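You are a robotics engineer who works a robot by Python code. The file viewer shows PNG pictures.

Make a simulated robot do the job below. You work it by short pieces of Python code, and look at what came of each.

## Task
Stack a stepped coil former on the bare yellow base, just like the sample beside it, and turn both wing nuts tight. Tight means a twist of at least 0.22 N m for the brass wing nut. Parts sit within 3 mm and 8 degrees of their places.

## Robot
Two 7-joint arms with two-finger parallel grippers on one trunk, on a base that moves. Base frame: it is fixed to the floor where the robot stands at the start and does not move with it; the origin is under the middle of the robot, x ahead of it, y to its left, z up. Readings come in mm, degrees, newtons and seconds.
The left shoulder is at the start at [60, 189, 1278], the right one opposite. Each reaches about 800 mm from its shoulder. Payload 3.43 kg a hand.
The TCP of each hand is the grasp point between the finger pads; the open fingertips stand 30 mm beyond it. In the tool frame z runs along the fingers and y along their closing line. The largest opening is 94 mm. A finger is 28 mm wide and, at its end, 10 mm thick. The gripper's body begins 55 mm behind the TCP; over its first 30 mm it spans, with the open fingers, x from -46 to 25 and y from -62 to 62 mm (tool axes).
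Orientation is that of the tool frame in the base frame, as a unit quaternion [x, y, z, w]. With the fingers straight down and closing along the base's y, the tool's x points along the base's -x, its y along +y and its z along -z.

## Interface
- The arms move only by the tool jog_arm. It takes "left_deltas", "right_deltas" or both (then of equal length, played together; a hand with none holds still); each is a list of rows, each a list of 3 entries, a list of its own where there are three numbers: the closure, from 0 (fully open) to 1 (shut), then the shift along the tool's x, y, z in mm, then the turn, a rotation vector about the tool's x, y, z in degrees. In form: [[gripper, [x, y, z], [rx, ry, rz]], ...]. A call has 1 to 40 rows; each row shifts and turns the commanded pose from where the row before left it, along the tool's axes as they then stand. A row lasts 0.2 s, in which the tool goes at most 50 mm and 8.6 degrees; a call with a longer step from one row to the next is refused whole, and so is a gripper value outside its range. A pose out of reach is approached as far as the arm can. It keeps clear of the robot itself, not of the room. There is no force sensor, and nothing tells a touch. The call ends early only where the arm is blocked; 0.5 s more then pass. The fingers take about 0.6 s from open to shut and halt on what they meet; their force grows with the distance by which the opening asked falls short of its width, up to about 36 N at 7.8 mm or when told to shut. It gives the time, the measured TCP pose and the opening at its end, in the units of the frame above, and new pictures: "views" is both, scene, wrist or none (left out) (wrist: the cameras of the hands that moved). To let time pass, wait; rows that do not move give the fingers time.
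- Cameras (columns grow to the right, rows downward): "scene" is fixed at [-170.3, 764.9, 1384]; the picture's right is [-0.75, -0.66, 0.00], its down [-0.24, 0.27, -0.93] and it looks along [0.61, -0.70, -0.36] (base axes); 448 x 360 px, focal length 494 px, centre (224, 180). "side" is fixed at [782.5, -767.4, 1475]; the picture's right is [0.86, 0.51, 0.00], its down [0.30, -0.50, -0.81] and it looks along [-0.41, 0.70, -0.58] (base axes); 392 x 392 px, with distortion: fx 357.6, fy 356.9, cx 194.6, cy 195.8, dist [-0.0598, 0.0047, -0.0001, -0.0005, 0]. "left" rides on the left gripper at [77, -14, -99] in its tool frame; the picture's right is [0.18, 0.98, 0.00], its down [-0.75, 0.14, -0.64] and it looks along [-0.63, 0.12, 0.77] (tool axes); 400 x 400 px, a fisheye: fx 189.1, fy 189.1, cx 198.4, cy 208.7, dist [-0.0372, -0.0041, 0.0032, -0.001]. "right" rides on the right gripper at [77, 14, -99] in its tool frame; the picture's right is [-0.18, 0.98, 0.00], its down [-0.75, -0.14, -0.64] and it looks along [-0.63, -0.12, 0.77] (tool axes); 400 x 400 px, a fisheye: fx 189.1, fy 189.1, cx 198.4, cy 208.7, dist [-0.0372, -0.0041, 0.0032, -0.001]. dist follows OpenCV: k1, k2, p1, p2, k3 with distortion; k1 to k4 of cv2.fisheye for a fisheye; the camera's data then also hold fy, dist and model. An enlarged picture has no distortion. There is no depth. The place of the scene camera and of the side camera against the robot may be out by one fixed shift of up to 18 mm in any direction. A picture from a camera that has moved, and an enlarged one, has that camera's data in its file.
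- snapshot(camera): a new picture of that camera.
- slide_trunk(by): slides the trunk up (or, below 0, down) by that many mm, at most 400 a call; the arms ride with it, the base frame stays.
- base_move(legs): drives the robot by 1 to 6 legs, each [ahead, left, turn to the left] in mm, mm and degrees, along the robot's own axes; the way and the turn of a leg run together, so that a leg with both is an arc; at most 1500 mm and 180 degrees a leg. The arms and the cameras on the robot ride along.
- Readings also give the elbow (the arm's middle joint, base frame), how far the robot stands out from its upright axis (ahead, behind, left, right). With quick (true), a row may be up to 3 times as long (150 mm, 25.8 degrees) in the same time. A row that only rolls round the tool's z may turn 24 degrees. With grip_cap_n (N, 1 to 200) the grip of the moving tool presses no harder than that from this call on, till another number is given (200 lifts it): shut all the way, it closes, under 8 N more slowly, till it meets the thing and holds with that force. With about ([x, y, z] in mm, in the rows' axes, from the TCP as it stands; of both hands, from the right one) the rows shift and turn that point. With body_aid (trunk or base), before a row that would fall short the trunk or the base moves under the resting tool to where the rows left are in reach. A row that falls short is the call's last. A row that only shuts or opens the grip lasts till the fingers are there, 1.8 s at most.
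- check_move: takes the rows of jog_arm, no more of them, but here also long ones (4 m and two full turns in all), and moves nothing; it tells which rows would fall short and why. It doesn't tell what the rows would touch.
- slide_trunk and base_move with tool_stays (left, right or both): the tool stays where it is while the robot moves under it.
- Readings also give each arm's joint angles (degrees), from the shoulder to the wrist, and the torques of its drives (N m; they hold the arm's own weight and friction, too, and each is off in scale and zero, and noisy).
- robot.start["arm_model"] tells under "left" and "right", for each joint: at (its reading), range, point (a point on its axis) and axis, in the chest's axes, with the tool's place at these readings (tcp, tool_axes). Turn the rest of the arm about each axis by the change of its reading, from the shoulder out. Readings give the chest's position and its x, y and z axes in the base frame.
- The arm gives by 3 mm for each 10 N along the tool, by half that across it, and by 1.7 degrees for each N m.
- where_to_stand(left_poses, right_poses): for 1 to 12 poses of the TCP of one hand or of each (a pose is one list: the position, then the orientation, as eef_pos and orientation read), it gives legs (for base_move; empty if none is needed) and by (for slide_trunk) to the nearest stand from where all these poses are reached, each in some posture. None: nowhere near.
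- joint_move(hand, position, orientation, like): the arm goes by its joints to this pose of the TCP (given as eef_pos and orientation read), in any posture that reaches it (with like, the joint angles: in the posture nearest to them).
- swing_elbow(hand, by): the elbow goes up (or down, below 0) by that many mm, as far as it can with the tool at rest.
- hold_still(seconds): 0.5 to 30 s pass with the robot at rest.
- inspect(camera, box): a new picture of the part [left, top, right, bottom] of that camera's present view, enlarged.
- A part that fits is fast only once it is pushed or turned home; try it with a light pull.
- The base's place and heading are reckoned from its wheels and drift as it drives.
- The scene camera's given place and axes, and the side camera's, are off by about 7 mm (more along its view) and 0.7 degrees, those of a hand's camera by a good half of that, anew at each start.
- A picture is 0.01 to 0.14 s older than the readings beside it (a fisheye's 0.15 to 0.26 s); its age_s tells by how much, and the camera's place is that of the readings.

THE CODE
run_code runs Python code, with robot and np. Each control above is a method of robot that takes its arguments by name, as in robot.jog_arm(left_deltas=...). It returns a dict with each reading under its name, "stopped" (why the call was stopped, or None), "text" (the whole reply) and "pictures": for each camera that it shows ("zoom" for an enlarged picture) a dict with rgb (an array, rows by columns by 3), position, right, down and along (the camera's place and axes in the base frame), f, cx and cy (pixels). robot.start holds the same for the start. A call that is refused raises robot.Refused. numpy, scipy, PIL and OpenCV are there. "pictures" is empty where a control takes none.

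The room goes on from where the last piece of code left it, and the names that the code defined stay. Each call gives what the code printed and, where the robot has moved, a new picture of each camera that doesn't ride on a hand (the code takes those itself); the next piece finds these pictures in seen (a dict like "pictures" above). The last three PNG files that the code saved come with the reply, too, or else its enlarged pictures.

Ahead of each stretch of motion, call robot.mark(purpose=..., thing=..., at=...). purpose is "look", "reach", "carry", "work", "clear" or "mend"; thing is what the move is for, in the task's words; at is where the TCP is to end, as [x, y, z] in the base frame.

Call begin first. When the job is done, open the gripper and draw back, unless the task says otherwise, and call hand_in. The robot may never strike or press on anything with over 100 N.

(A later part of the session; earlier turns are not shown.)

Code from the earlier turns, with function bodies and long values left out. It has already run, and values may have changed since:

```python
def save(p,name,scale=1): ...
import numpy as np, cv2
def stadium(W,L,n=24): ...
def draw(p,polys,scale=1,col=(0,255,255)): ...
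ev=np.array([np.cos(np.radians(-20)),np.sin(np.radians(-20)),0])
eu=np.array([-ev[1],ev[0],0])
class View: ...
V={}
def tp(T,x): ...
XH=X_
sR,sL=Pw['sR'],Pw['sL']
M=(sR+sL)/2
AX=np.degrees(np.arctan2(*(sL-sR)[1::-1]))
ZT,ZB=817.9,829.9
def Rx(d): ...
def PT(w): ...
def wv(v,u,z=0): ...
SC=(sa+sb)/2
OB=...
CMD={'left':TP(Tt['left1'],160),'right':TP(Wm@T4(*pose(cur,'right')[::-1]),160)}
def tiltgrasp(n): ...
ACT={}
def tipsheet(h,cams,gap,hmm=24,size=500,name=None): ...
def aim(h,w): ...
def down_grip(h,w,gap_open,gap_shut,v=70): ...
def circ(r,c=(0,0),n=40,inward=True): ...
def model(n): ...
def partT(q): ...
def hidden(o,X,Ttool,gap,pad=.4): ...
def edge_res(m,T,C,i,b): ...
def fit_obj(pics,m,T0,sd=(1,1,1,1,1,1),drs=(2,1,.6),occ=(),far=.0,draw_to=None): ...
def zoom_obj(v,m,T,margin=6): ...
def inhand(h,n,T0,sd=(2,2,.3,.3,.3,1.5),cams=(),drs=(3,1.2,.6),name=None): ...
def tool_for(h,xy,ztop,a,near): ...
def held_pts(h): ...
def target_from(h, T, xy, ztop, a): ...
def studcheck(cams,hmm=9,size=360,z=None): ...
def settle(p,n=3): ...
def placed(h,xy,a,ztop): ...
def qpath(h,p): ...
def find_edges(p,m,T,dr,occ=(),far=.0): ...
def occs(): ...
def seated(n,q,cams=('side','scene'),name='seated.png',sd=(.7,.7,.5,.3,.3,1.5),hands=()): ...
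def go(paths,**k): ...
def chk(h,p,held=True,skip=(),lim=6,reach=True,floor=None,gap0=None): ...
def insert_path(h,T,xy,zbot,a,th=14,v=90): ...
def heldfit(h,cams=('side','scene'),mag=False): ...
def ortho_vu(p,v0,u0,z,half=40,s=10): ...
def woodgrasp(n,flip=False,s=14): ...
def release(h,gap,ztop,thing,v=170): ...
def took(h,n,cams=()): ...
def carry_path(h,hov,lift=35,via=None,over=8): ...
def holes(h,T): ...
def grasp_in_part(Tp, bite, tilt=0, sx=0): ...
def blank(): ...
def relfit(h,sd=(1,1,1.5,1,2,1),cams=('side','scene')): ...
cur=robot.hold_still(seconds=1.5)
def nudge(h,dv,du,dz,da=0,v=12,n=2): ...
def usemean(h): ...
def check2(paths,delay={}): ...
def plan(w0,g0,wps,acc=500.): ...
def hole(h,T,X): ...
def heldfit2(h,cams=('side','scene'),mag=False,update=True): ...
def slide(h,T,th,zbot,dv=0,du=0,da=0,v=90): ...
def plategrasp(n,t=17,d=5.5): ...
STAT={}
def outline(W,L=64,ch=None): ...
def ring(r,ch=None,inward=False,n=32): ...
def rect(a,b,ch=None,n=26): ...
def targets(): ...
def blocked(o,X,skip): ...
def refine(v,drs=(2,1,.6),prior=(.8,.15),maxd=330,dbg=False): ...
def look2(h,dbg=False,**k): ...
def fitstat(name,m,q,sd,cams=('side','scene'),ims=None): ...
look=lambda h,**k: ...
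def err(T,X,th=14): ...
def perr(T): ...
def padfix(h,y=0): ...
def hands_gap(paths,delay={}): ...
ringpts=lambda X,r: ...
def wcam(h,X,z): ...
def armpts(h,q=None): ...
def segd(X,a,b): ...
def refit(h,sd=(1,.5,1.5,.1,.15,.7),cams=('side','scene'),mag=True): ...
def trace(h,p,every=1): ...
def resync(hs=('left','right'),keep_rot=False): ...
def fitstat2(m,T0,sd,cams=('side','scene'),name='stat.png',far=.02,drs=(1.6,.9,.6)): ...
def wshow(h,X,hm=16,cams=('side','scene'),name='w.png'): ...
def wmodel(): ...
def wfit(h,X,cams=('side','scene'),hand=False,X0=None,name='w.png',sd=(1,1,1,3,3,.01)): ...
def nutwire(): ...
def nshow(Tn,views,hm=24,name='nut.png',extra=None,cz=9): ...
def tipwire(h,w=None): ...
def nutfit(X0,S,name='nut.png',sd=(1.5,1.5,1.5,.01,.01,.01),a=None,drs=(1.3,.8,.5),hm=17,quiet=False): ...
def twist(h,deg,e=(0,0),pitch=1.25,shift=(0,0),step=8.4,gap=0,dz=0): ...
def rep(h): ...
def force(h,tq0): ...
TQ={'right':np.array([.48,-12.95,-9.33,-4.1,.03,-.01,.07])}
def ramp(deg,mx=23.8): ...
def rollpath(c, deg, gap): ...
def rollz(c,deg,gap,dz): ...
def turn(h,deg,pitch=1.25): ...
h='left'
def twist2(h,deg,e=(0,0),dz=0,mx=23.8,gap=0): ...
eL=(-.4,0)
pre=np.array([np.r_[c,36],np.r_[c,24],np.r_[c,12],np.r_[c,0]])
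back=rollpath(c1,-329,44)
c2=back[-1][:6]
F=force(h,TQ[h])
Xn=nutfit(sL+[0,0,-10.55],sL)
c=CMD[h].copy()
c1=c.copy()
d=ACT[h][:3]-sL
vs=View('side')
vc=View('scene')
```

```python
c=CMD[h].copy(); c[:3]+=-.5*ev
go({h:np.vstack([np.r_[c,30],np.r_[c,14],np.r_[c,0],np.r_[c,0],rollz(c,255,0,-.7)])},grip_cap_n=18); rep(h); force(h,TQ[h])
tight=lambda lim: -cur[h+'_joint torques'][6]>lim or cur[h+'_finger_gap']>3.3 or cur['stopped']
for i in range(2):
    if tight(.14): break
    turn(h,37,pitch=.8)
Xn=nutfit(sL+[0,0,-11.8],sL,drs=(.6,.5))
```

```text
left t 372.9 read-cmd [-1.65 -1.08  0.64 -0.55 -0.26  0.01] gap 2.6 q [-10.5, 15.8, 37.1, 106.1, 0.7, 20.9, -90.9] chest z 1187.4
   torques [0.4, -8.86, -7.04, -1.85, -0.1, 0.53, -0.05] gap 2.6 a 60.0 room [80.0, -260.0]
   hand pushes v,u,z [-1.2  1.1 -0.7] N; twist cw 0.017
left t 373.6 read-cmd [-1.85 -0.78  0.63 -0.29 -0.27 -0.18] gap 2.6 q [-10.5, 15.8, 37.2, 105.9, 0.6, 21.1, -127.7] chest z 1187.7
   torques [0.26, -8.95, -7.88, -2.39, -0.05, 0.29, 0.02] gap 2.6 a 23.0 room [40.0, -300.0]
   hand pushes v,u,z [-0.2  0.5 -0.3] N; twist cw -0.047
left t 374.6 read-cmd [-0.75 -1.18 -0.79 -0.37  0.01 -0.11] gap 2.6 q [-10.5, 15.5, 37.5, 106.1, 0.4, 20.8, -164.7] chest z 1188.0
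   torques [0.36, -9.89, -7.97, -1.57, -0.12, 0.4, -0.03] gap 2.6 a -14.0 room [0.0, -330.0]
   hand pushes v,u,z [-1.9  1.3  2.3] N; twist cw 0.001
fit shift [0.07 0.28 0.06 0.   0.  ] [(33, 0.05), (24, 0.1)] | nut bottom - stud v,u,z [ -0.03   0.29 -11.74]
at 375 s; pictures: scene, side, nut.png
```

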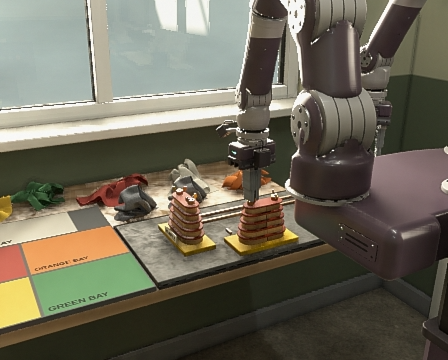

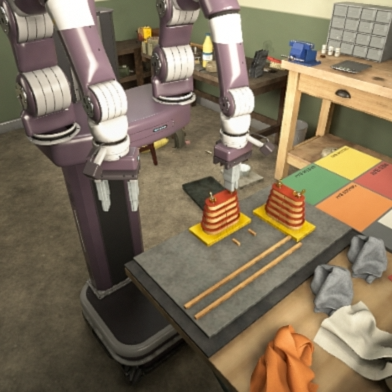

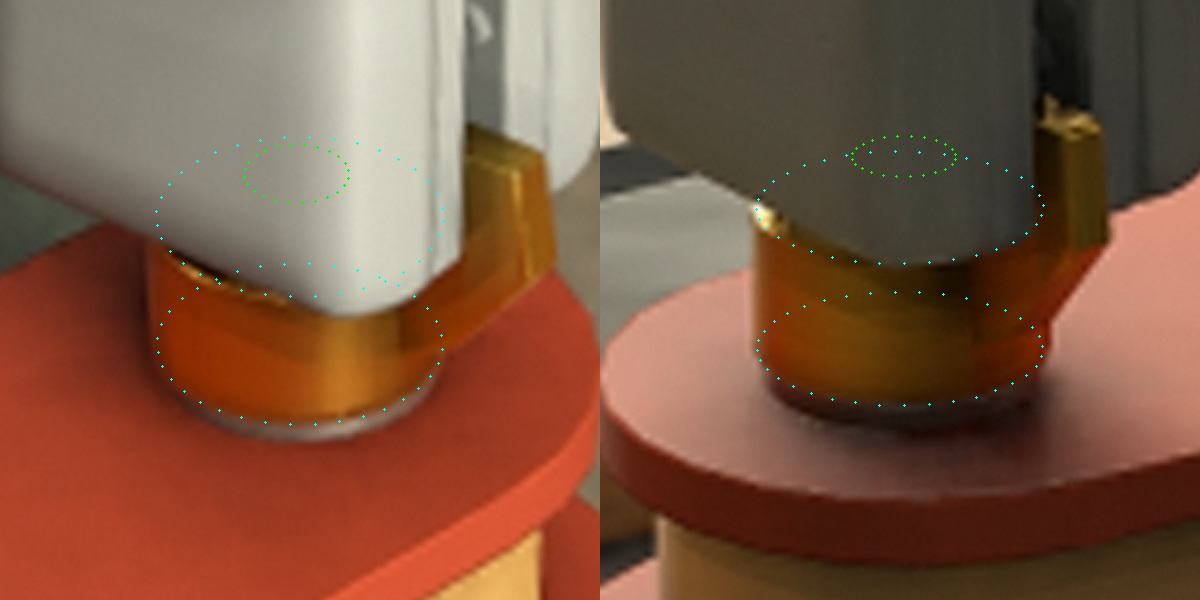

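```python
c=CMD[h].copy(); c1=c.copy(); c1[:3]+=.2*ev-.1*eu+[0,0,.6]
back=rollpath(c1,-180,44); c2=back[-1][:6]
go({h:np.vstack([np.r_[c,44],back,np.r_[c2,24],np.r_[c2,10],np.r_[c2,0],np.r_[c2,0]])},grip_cap_n=18); rep(h); force(h,TQ[h])
turn(h,42,pitch=0)
for i in range(10):
    t7=-cur[h+'_joint torques'][6]
    if tight(.41): break
    go({h:settle(rollpath(CMD[h].copy(),(14 if t7<.2 else 7 if t7<.36 else 4),0),1)}); rep(h); force(h,TQ[h])
vs=View('side'); vc=View('scene'); vh=View(h); vh.T=PT(ACT[h])@XH[h]; nshow(partT([*sL[:2],sL[2]-12,CMD[h][3]]),[vh,vs,vc],hm=24)
```

```text
left t 379.7 read-cmd [-1.61  0.38 -0.29 -0.03  0.    0.  ] gap 2.6 q [-10.6, 15.6, 37.2, 106.1, 0.1, 21.0, 16.1] chest z 1188.4
   torques [0.39, -9.63, -8.1, -2.78, -0.07, -0.04, 0.02] gap 2.6 a 166.0 room [180.0, -150.0]
   hand pushes v,u,z [ 0.7  0.7 -0.2] N; twist cw -0.049
left t 380.5 read-cmd [-1.21  0.88 -0.49  0.02 -0.11  0.2 ] gap 2.6 q [-10.3, 15.6, 37.2, 106.1, 0.7, 21.1, -26.6] chest z 1188.4
   torques [0.22, -8.43, -6.25, -1.38, -0.27, 0.34, -0.06] gap 2.6 a 124.0 room [140.0, -190.0]
   hand pushes v,u,z [-1.2  1.4 -3.4] N; twist cw 0.042
left t 381.2 read-cmd [-0.51  0.18 -0.99  0.01 -0.01  0.41] gap 2.6 q [-10.3, 15.7, 37.1, 105.9, 0.7, 21.4, -40.5] chest z 1188.4
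   torques [-0.18, -8.34, -7.0, -2.22, -0.27, 0.06, -0.25] gap 2.6 a 110.0 room [130.0, -210.0]
   hand pushes v,u,z [ 0.3 -0.  -3.8] N; twist cw 0.223
left t 382.0 read-cmd [-0.41  0.18 -0.99  0.29 -0.12  0.34] gap 2.5 q [-10.3, 15.7, 37.2, 105.9, 0.8, 21.3, -47.5] chest z 1188.4
   torques [0.28, -8.31, -6.97, -2.35, -0.4, 0.0, -0.22] gap 2.5 a 103.0 room [120.0, -220.0]
   hand pushes v,u,z [ 0.9  1.4 -4.2] N; twist cw 0.196
left t 382.6 read-cmd [-0.51  0.18 -1.09  0.22 -0.09 -0.08] gap 2.5 q [-10.5, 15.6, 37.3, 106.0, 0.2, 21.1, -53.7] chest z 1188.4
   torques [-1.2, -8.85, -6.61, -1.93, -0.28, 0.06, -0.38] gap 2.5 a 96.0 room [110.0, -220.0]
   hand pushes v,u,z [-0.7 -2.1 -3.4] N; twist cw 0.363
left t 383.1 read-cmd [-0.41  0.18 -1.09  0.65 -0.08 -0.08] gap 2.5 q [-10.5, 15.6, 37.3, 106.0, 0.2, 21.0, -57.4] chest z 1188.4
   torques [-0.99, -8.42, -6.76, -1.7, -0.39, 0.08, -0.4] gap 2.5 a 92.0 room [110.0, -230.0]
   hand pushes v,u,z [-0.7 -1.3 -3.8] N; twist cw 0.385
left t 383.6 read-cmd [-0.41  0.18 -1.09  0.6  -0.08 -0.08] gap 3.1 q [-10.5, 15.5, 37.3, 106.1, 0.1, 21.0, -61.3] chest z 1188.3
   torques [-1.2, -9.52, -7.47, -2.04, -0.39, 0.13, -0.52] gap 3.1 a 88.0 room [110.0, -230.0]
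   hand pushes v,u,z [-1.1 -1.9 -0.5] N; twist cw 0.499
at 384 s; pictures: scene, side, nut.png
```

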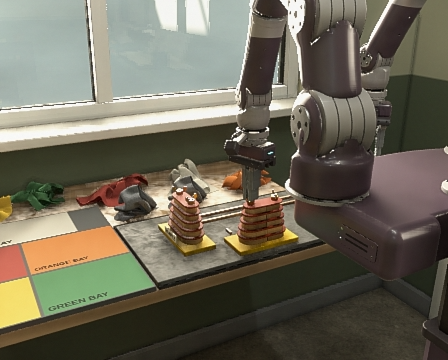

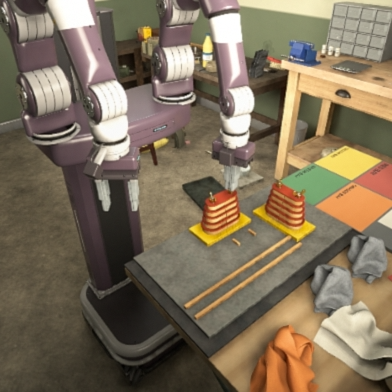

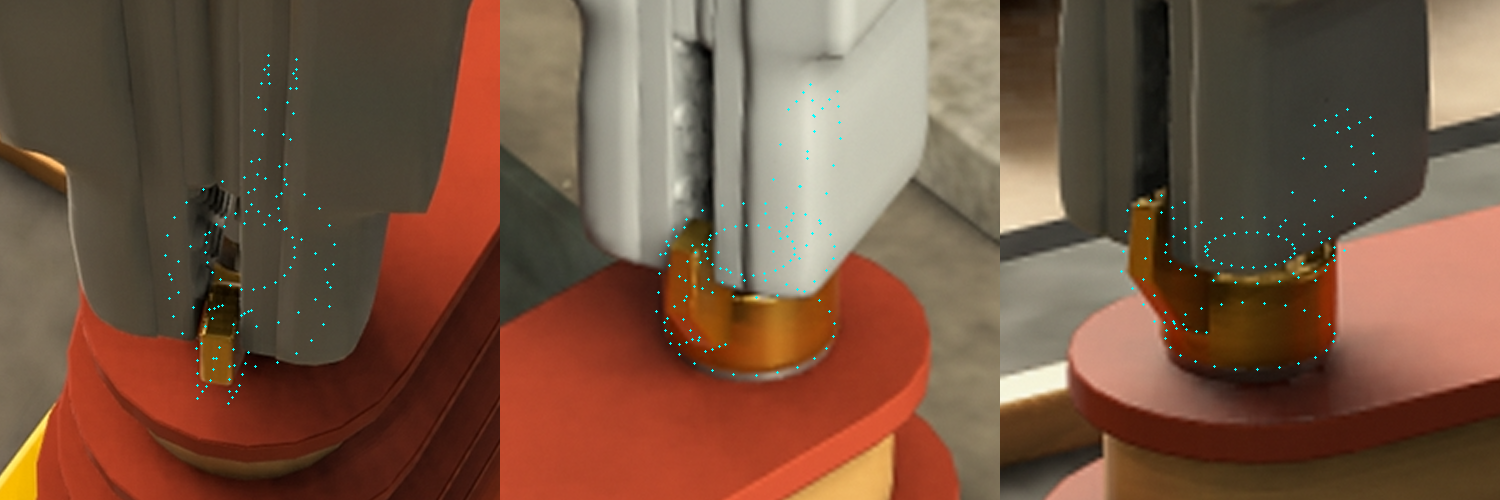

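```python
OB['nL']=('stad',sL.copy(),0,(35,0),920,939.5)
c0=CMD['left'].copy(); top=c0.copy(); top[2]=1005; end=np.r_[wv(-40,250,1040),110,0,0]
pL=np.vstack([np.r_[c0,24],np.r_[c0,24],plan(c0,24,[(top,24,120,18),(end,50,190,0)])]); c=chk('left',pL,held=False,lim=20,skip=('nL',)); print(hands_gap({'left':pL}))
robot.mark(purpose='clear',thing='second brass wing nut',at=list(np.round(end[:3])))
go({'left':pL},grip_cap_n=200)
vs=View('side'); vc=View('scene')
nshow(partT([*sL[:2],sL[2]-12,89]),[vs,vc],hm=24,name='a.png'); nshow(partT([*sR[:2],sR[2]-12,322]),[vs,vc],hm=24,name='b.png')
Mc=np.r_[M[:2],882]; Sc=np.r_[SC[:2],882]
save(np.vstack([np.hstack([v.crop(X,80,750)['rgb'] for X in (Mc,Sc)]) for v in (vs,vc)]),'final.png')
```

```text
left 12 rows; near: {'sL': (7.9, 0.0), 'E': (19.7, 2.0), 'p5': (15.6, 0.0)}
[192, 192, 192, 192, 192, 206, 230, 264, 298, 332, 367, 393, 402]
left t 387.1 read-cmd [ 1.2   0.92 -1.8  -0.15 -0.39  0.15] gap 49.9 q [30.2, 6.7, 30.9, 109.2, 0.8, 33.4, -81.3] chest z 1187.7
at 387 s; pictures: scene, side, a.png, b.png, final.png
```

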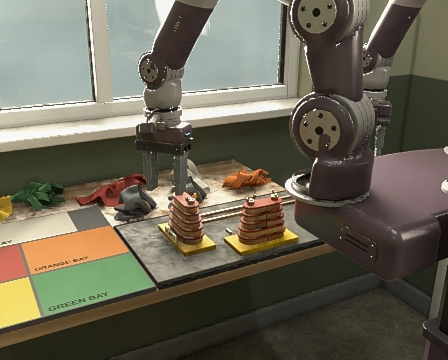

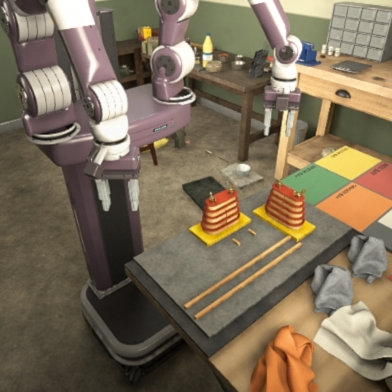

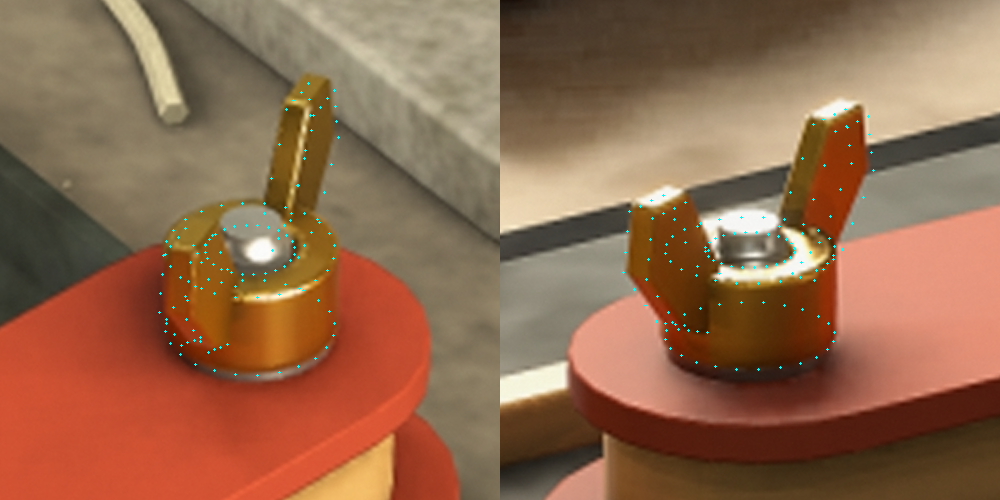

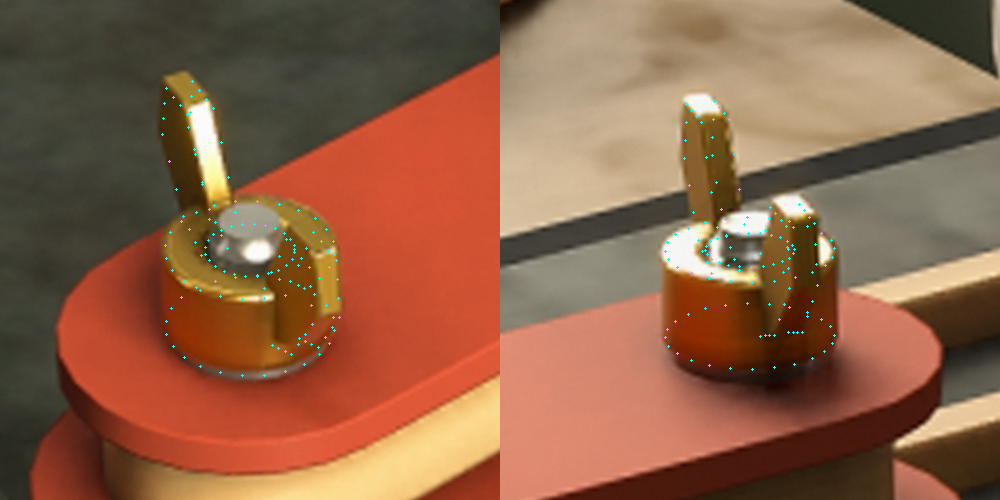

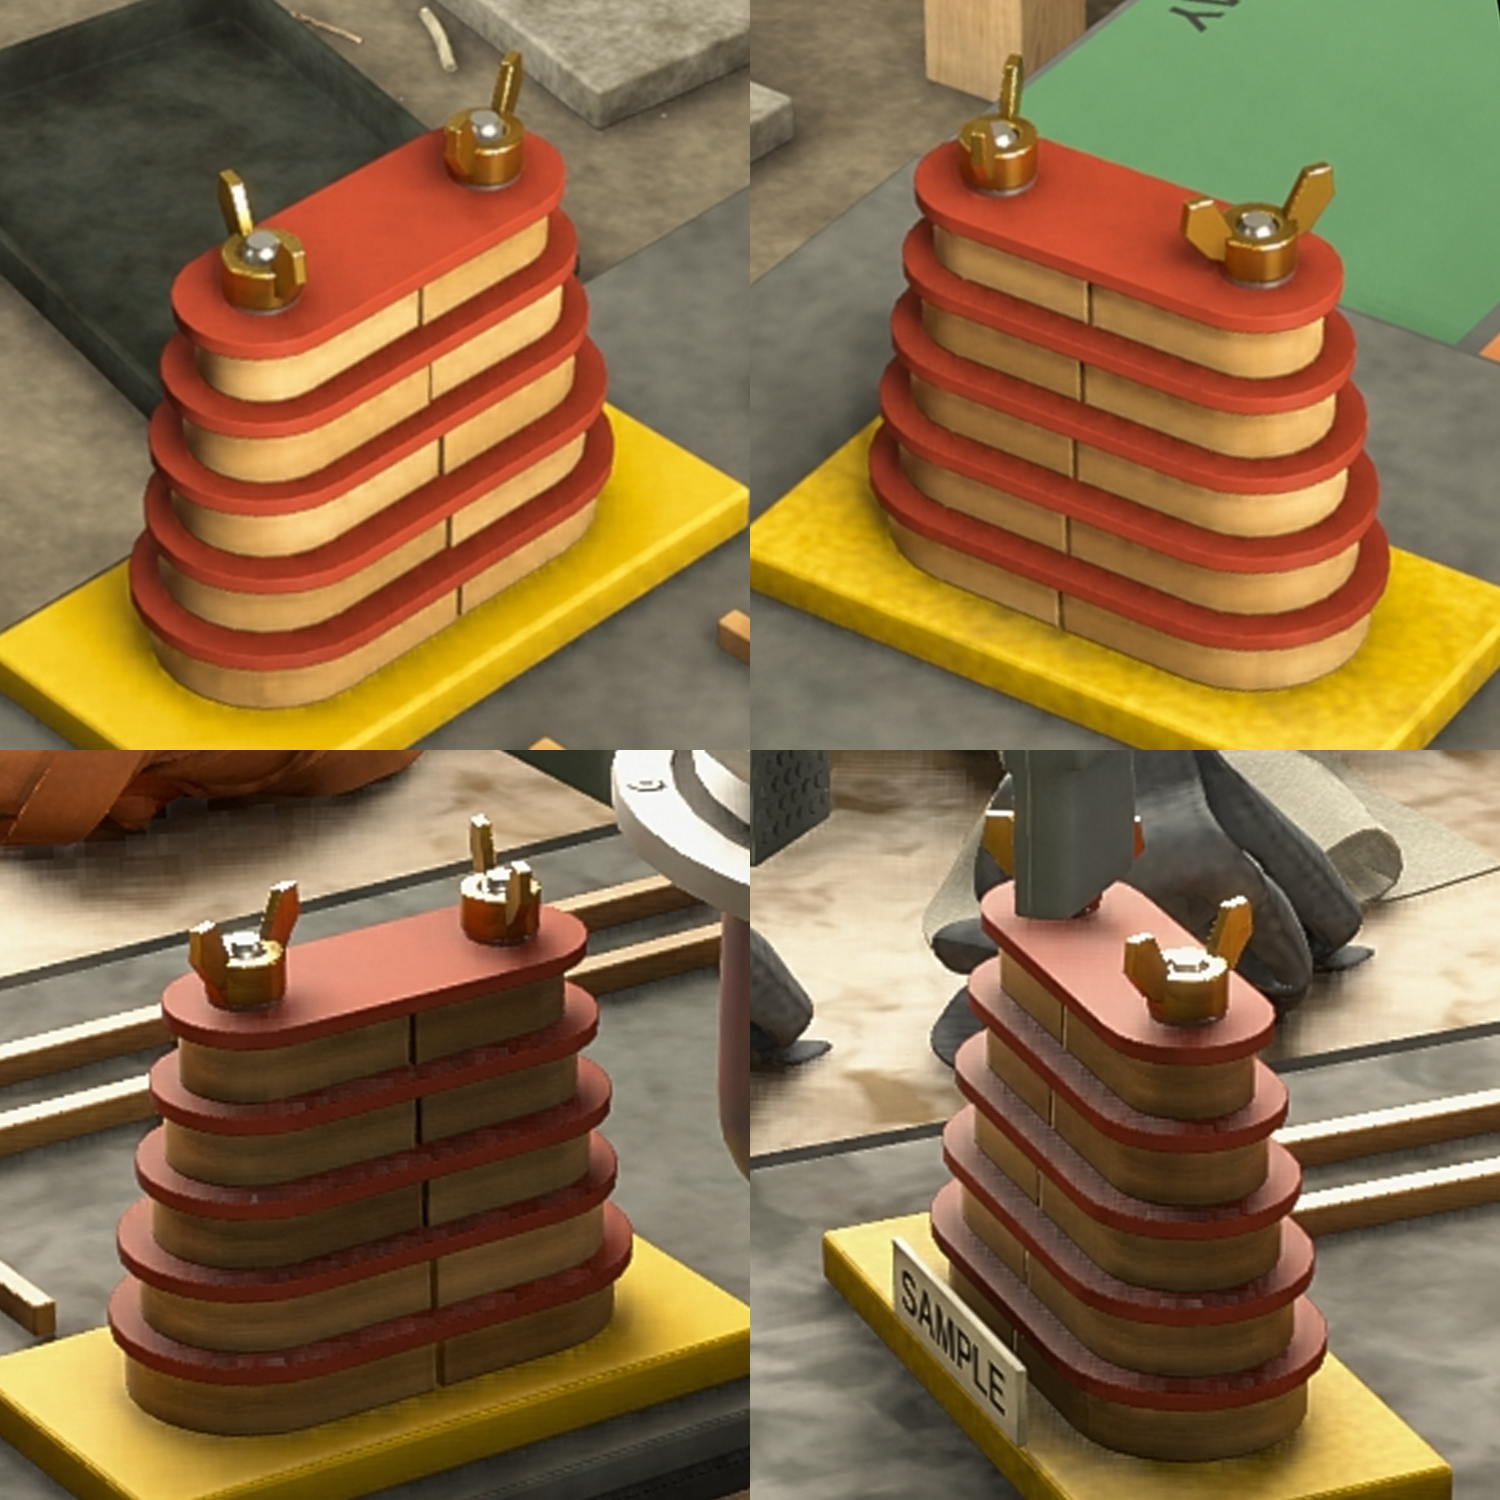

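```python
for i,n in enumerate(['p1','p2','p3','p4','p5']):
    W=60-6*i; m=outline(W,64,ch=[1,-.6,0]); k=np.ones(len(m['X']),bool)
    print(n,end=' '); fitstat2(m,partT([*M[:2],ZB+18*(i+1)-.15*i,AX]),(1,1,.7,.2,.2,1.5),name='stat.png',far=-.35 if i<4 else .02,drs=(1.2,.8,.6))
print('base',end=' '); fitstat2(*STAT['base'],(1,1,.3,.1,.1,1),name='stat2.png')
print('sample top',end=' '); fitstat2(*STAT['stop'],(1,1,.3,.1,.1,1),name='stat2.png')
ims=[]
for v in (vs,vc):
    q=v.crop(np.r_[M[:2],878],75,750); pts=[]
    for i in range(5):
        X,_=stadium(60-6*i,64); pts.append(tp(partT([*M[:2],ZB+18*(i+1),AX]),np.c_[X,0*X[:,0]]))
    ims.append(draw(q,pts))
save(np.hstack(ims),'final.png')
```

```text
p1 [ 0.3   0.23  0.22 -0.02 -0.18  1.11] [0.14 0.16 0.1  0.19 0.12 0.2 ] [(17, 0.1), (15, 0.09)]
p2 [ 0.71 -0.98 -0.19 -0.02 -0.08  0.56] [0.12 0.16 0.1  0.19 0.11 0.18] [(13, 0.02), (17, 0.08)]
p3 [-0.05  0.35 -0.29 -0.03 -0.13  0.44] [0.12 0.15 0.1  0.19 0.12 0.19] [(17, 0.12), (19, 0.08)]
p4 [0.01 0.65 0.04 0.01 0.06 0.05] [0.11 0.12 0.08 0.19 0.1  0.15] [(18, 0.02), (19, 0.05)]
p5 [-0.07  0.8   0.12  0.01  0.07 -0.23] [0.11 0.09 0.04 0.19 0.09 0.12] [(38, 0.03), (34, 0.05)]
base [ 0.17  0.14 -0.05 -0.   -0.   -0.41] [0.16 0.19 0.06 0.09 0.1  0.12] [(14, 0.02), (14, 0.04)]
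sample top [-0.09  0.13  0.01  0.01  0.05 -0.03] [0.15 0.06 0.04 0.1  0.08 0.12] [(34, 0.04), (34, 0.03)]
at 387 s; pictures: stat.png, stat2.png, final.png
```

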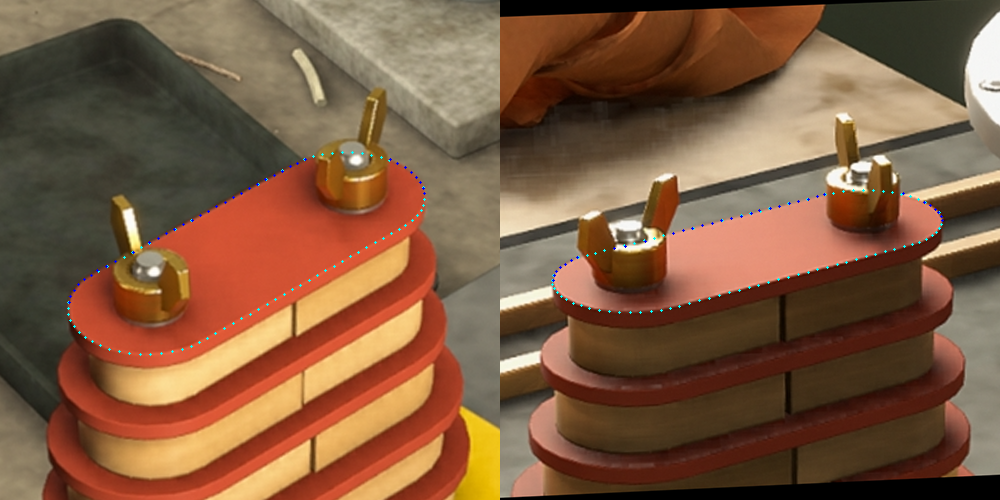

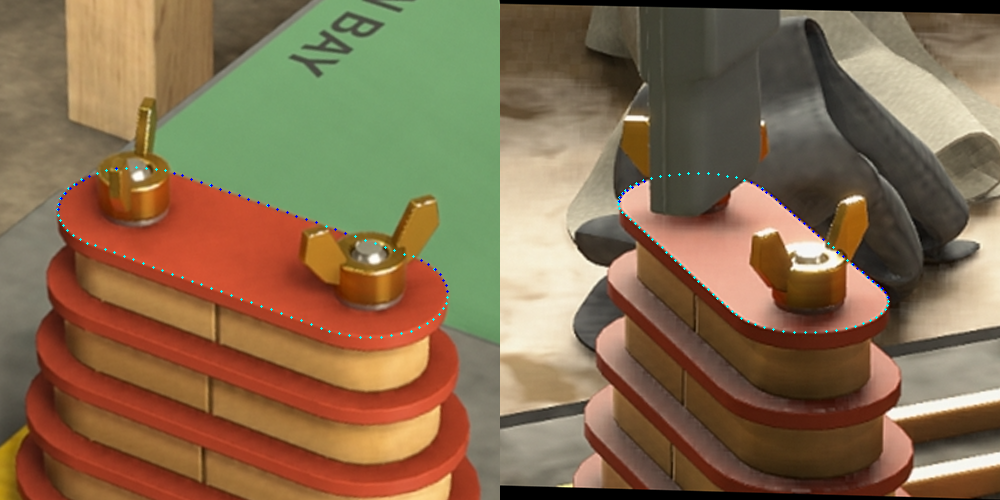

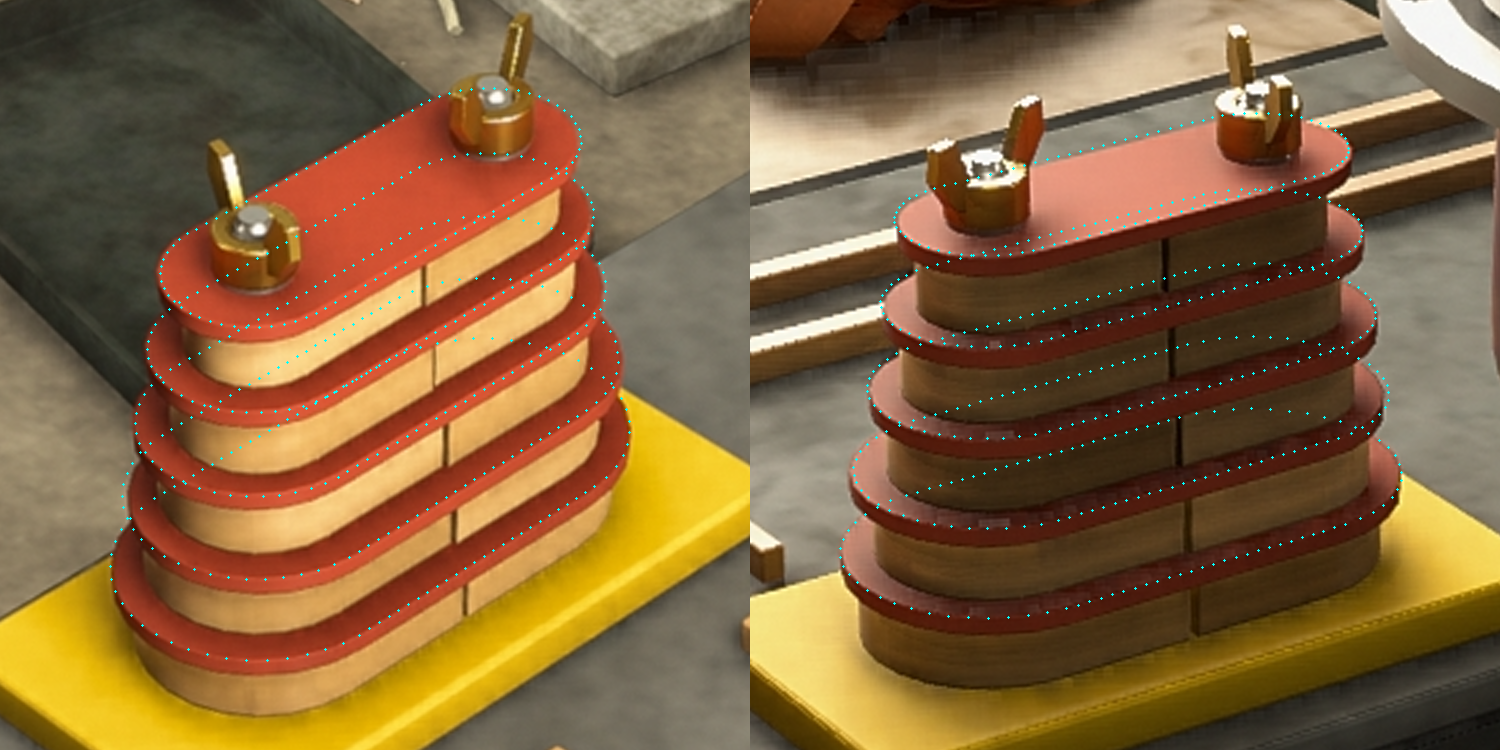

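Request:
hand_in()

```text
Handed in.
```

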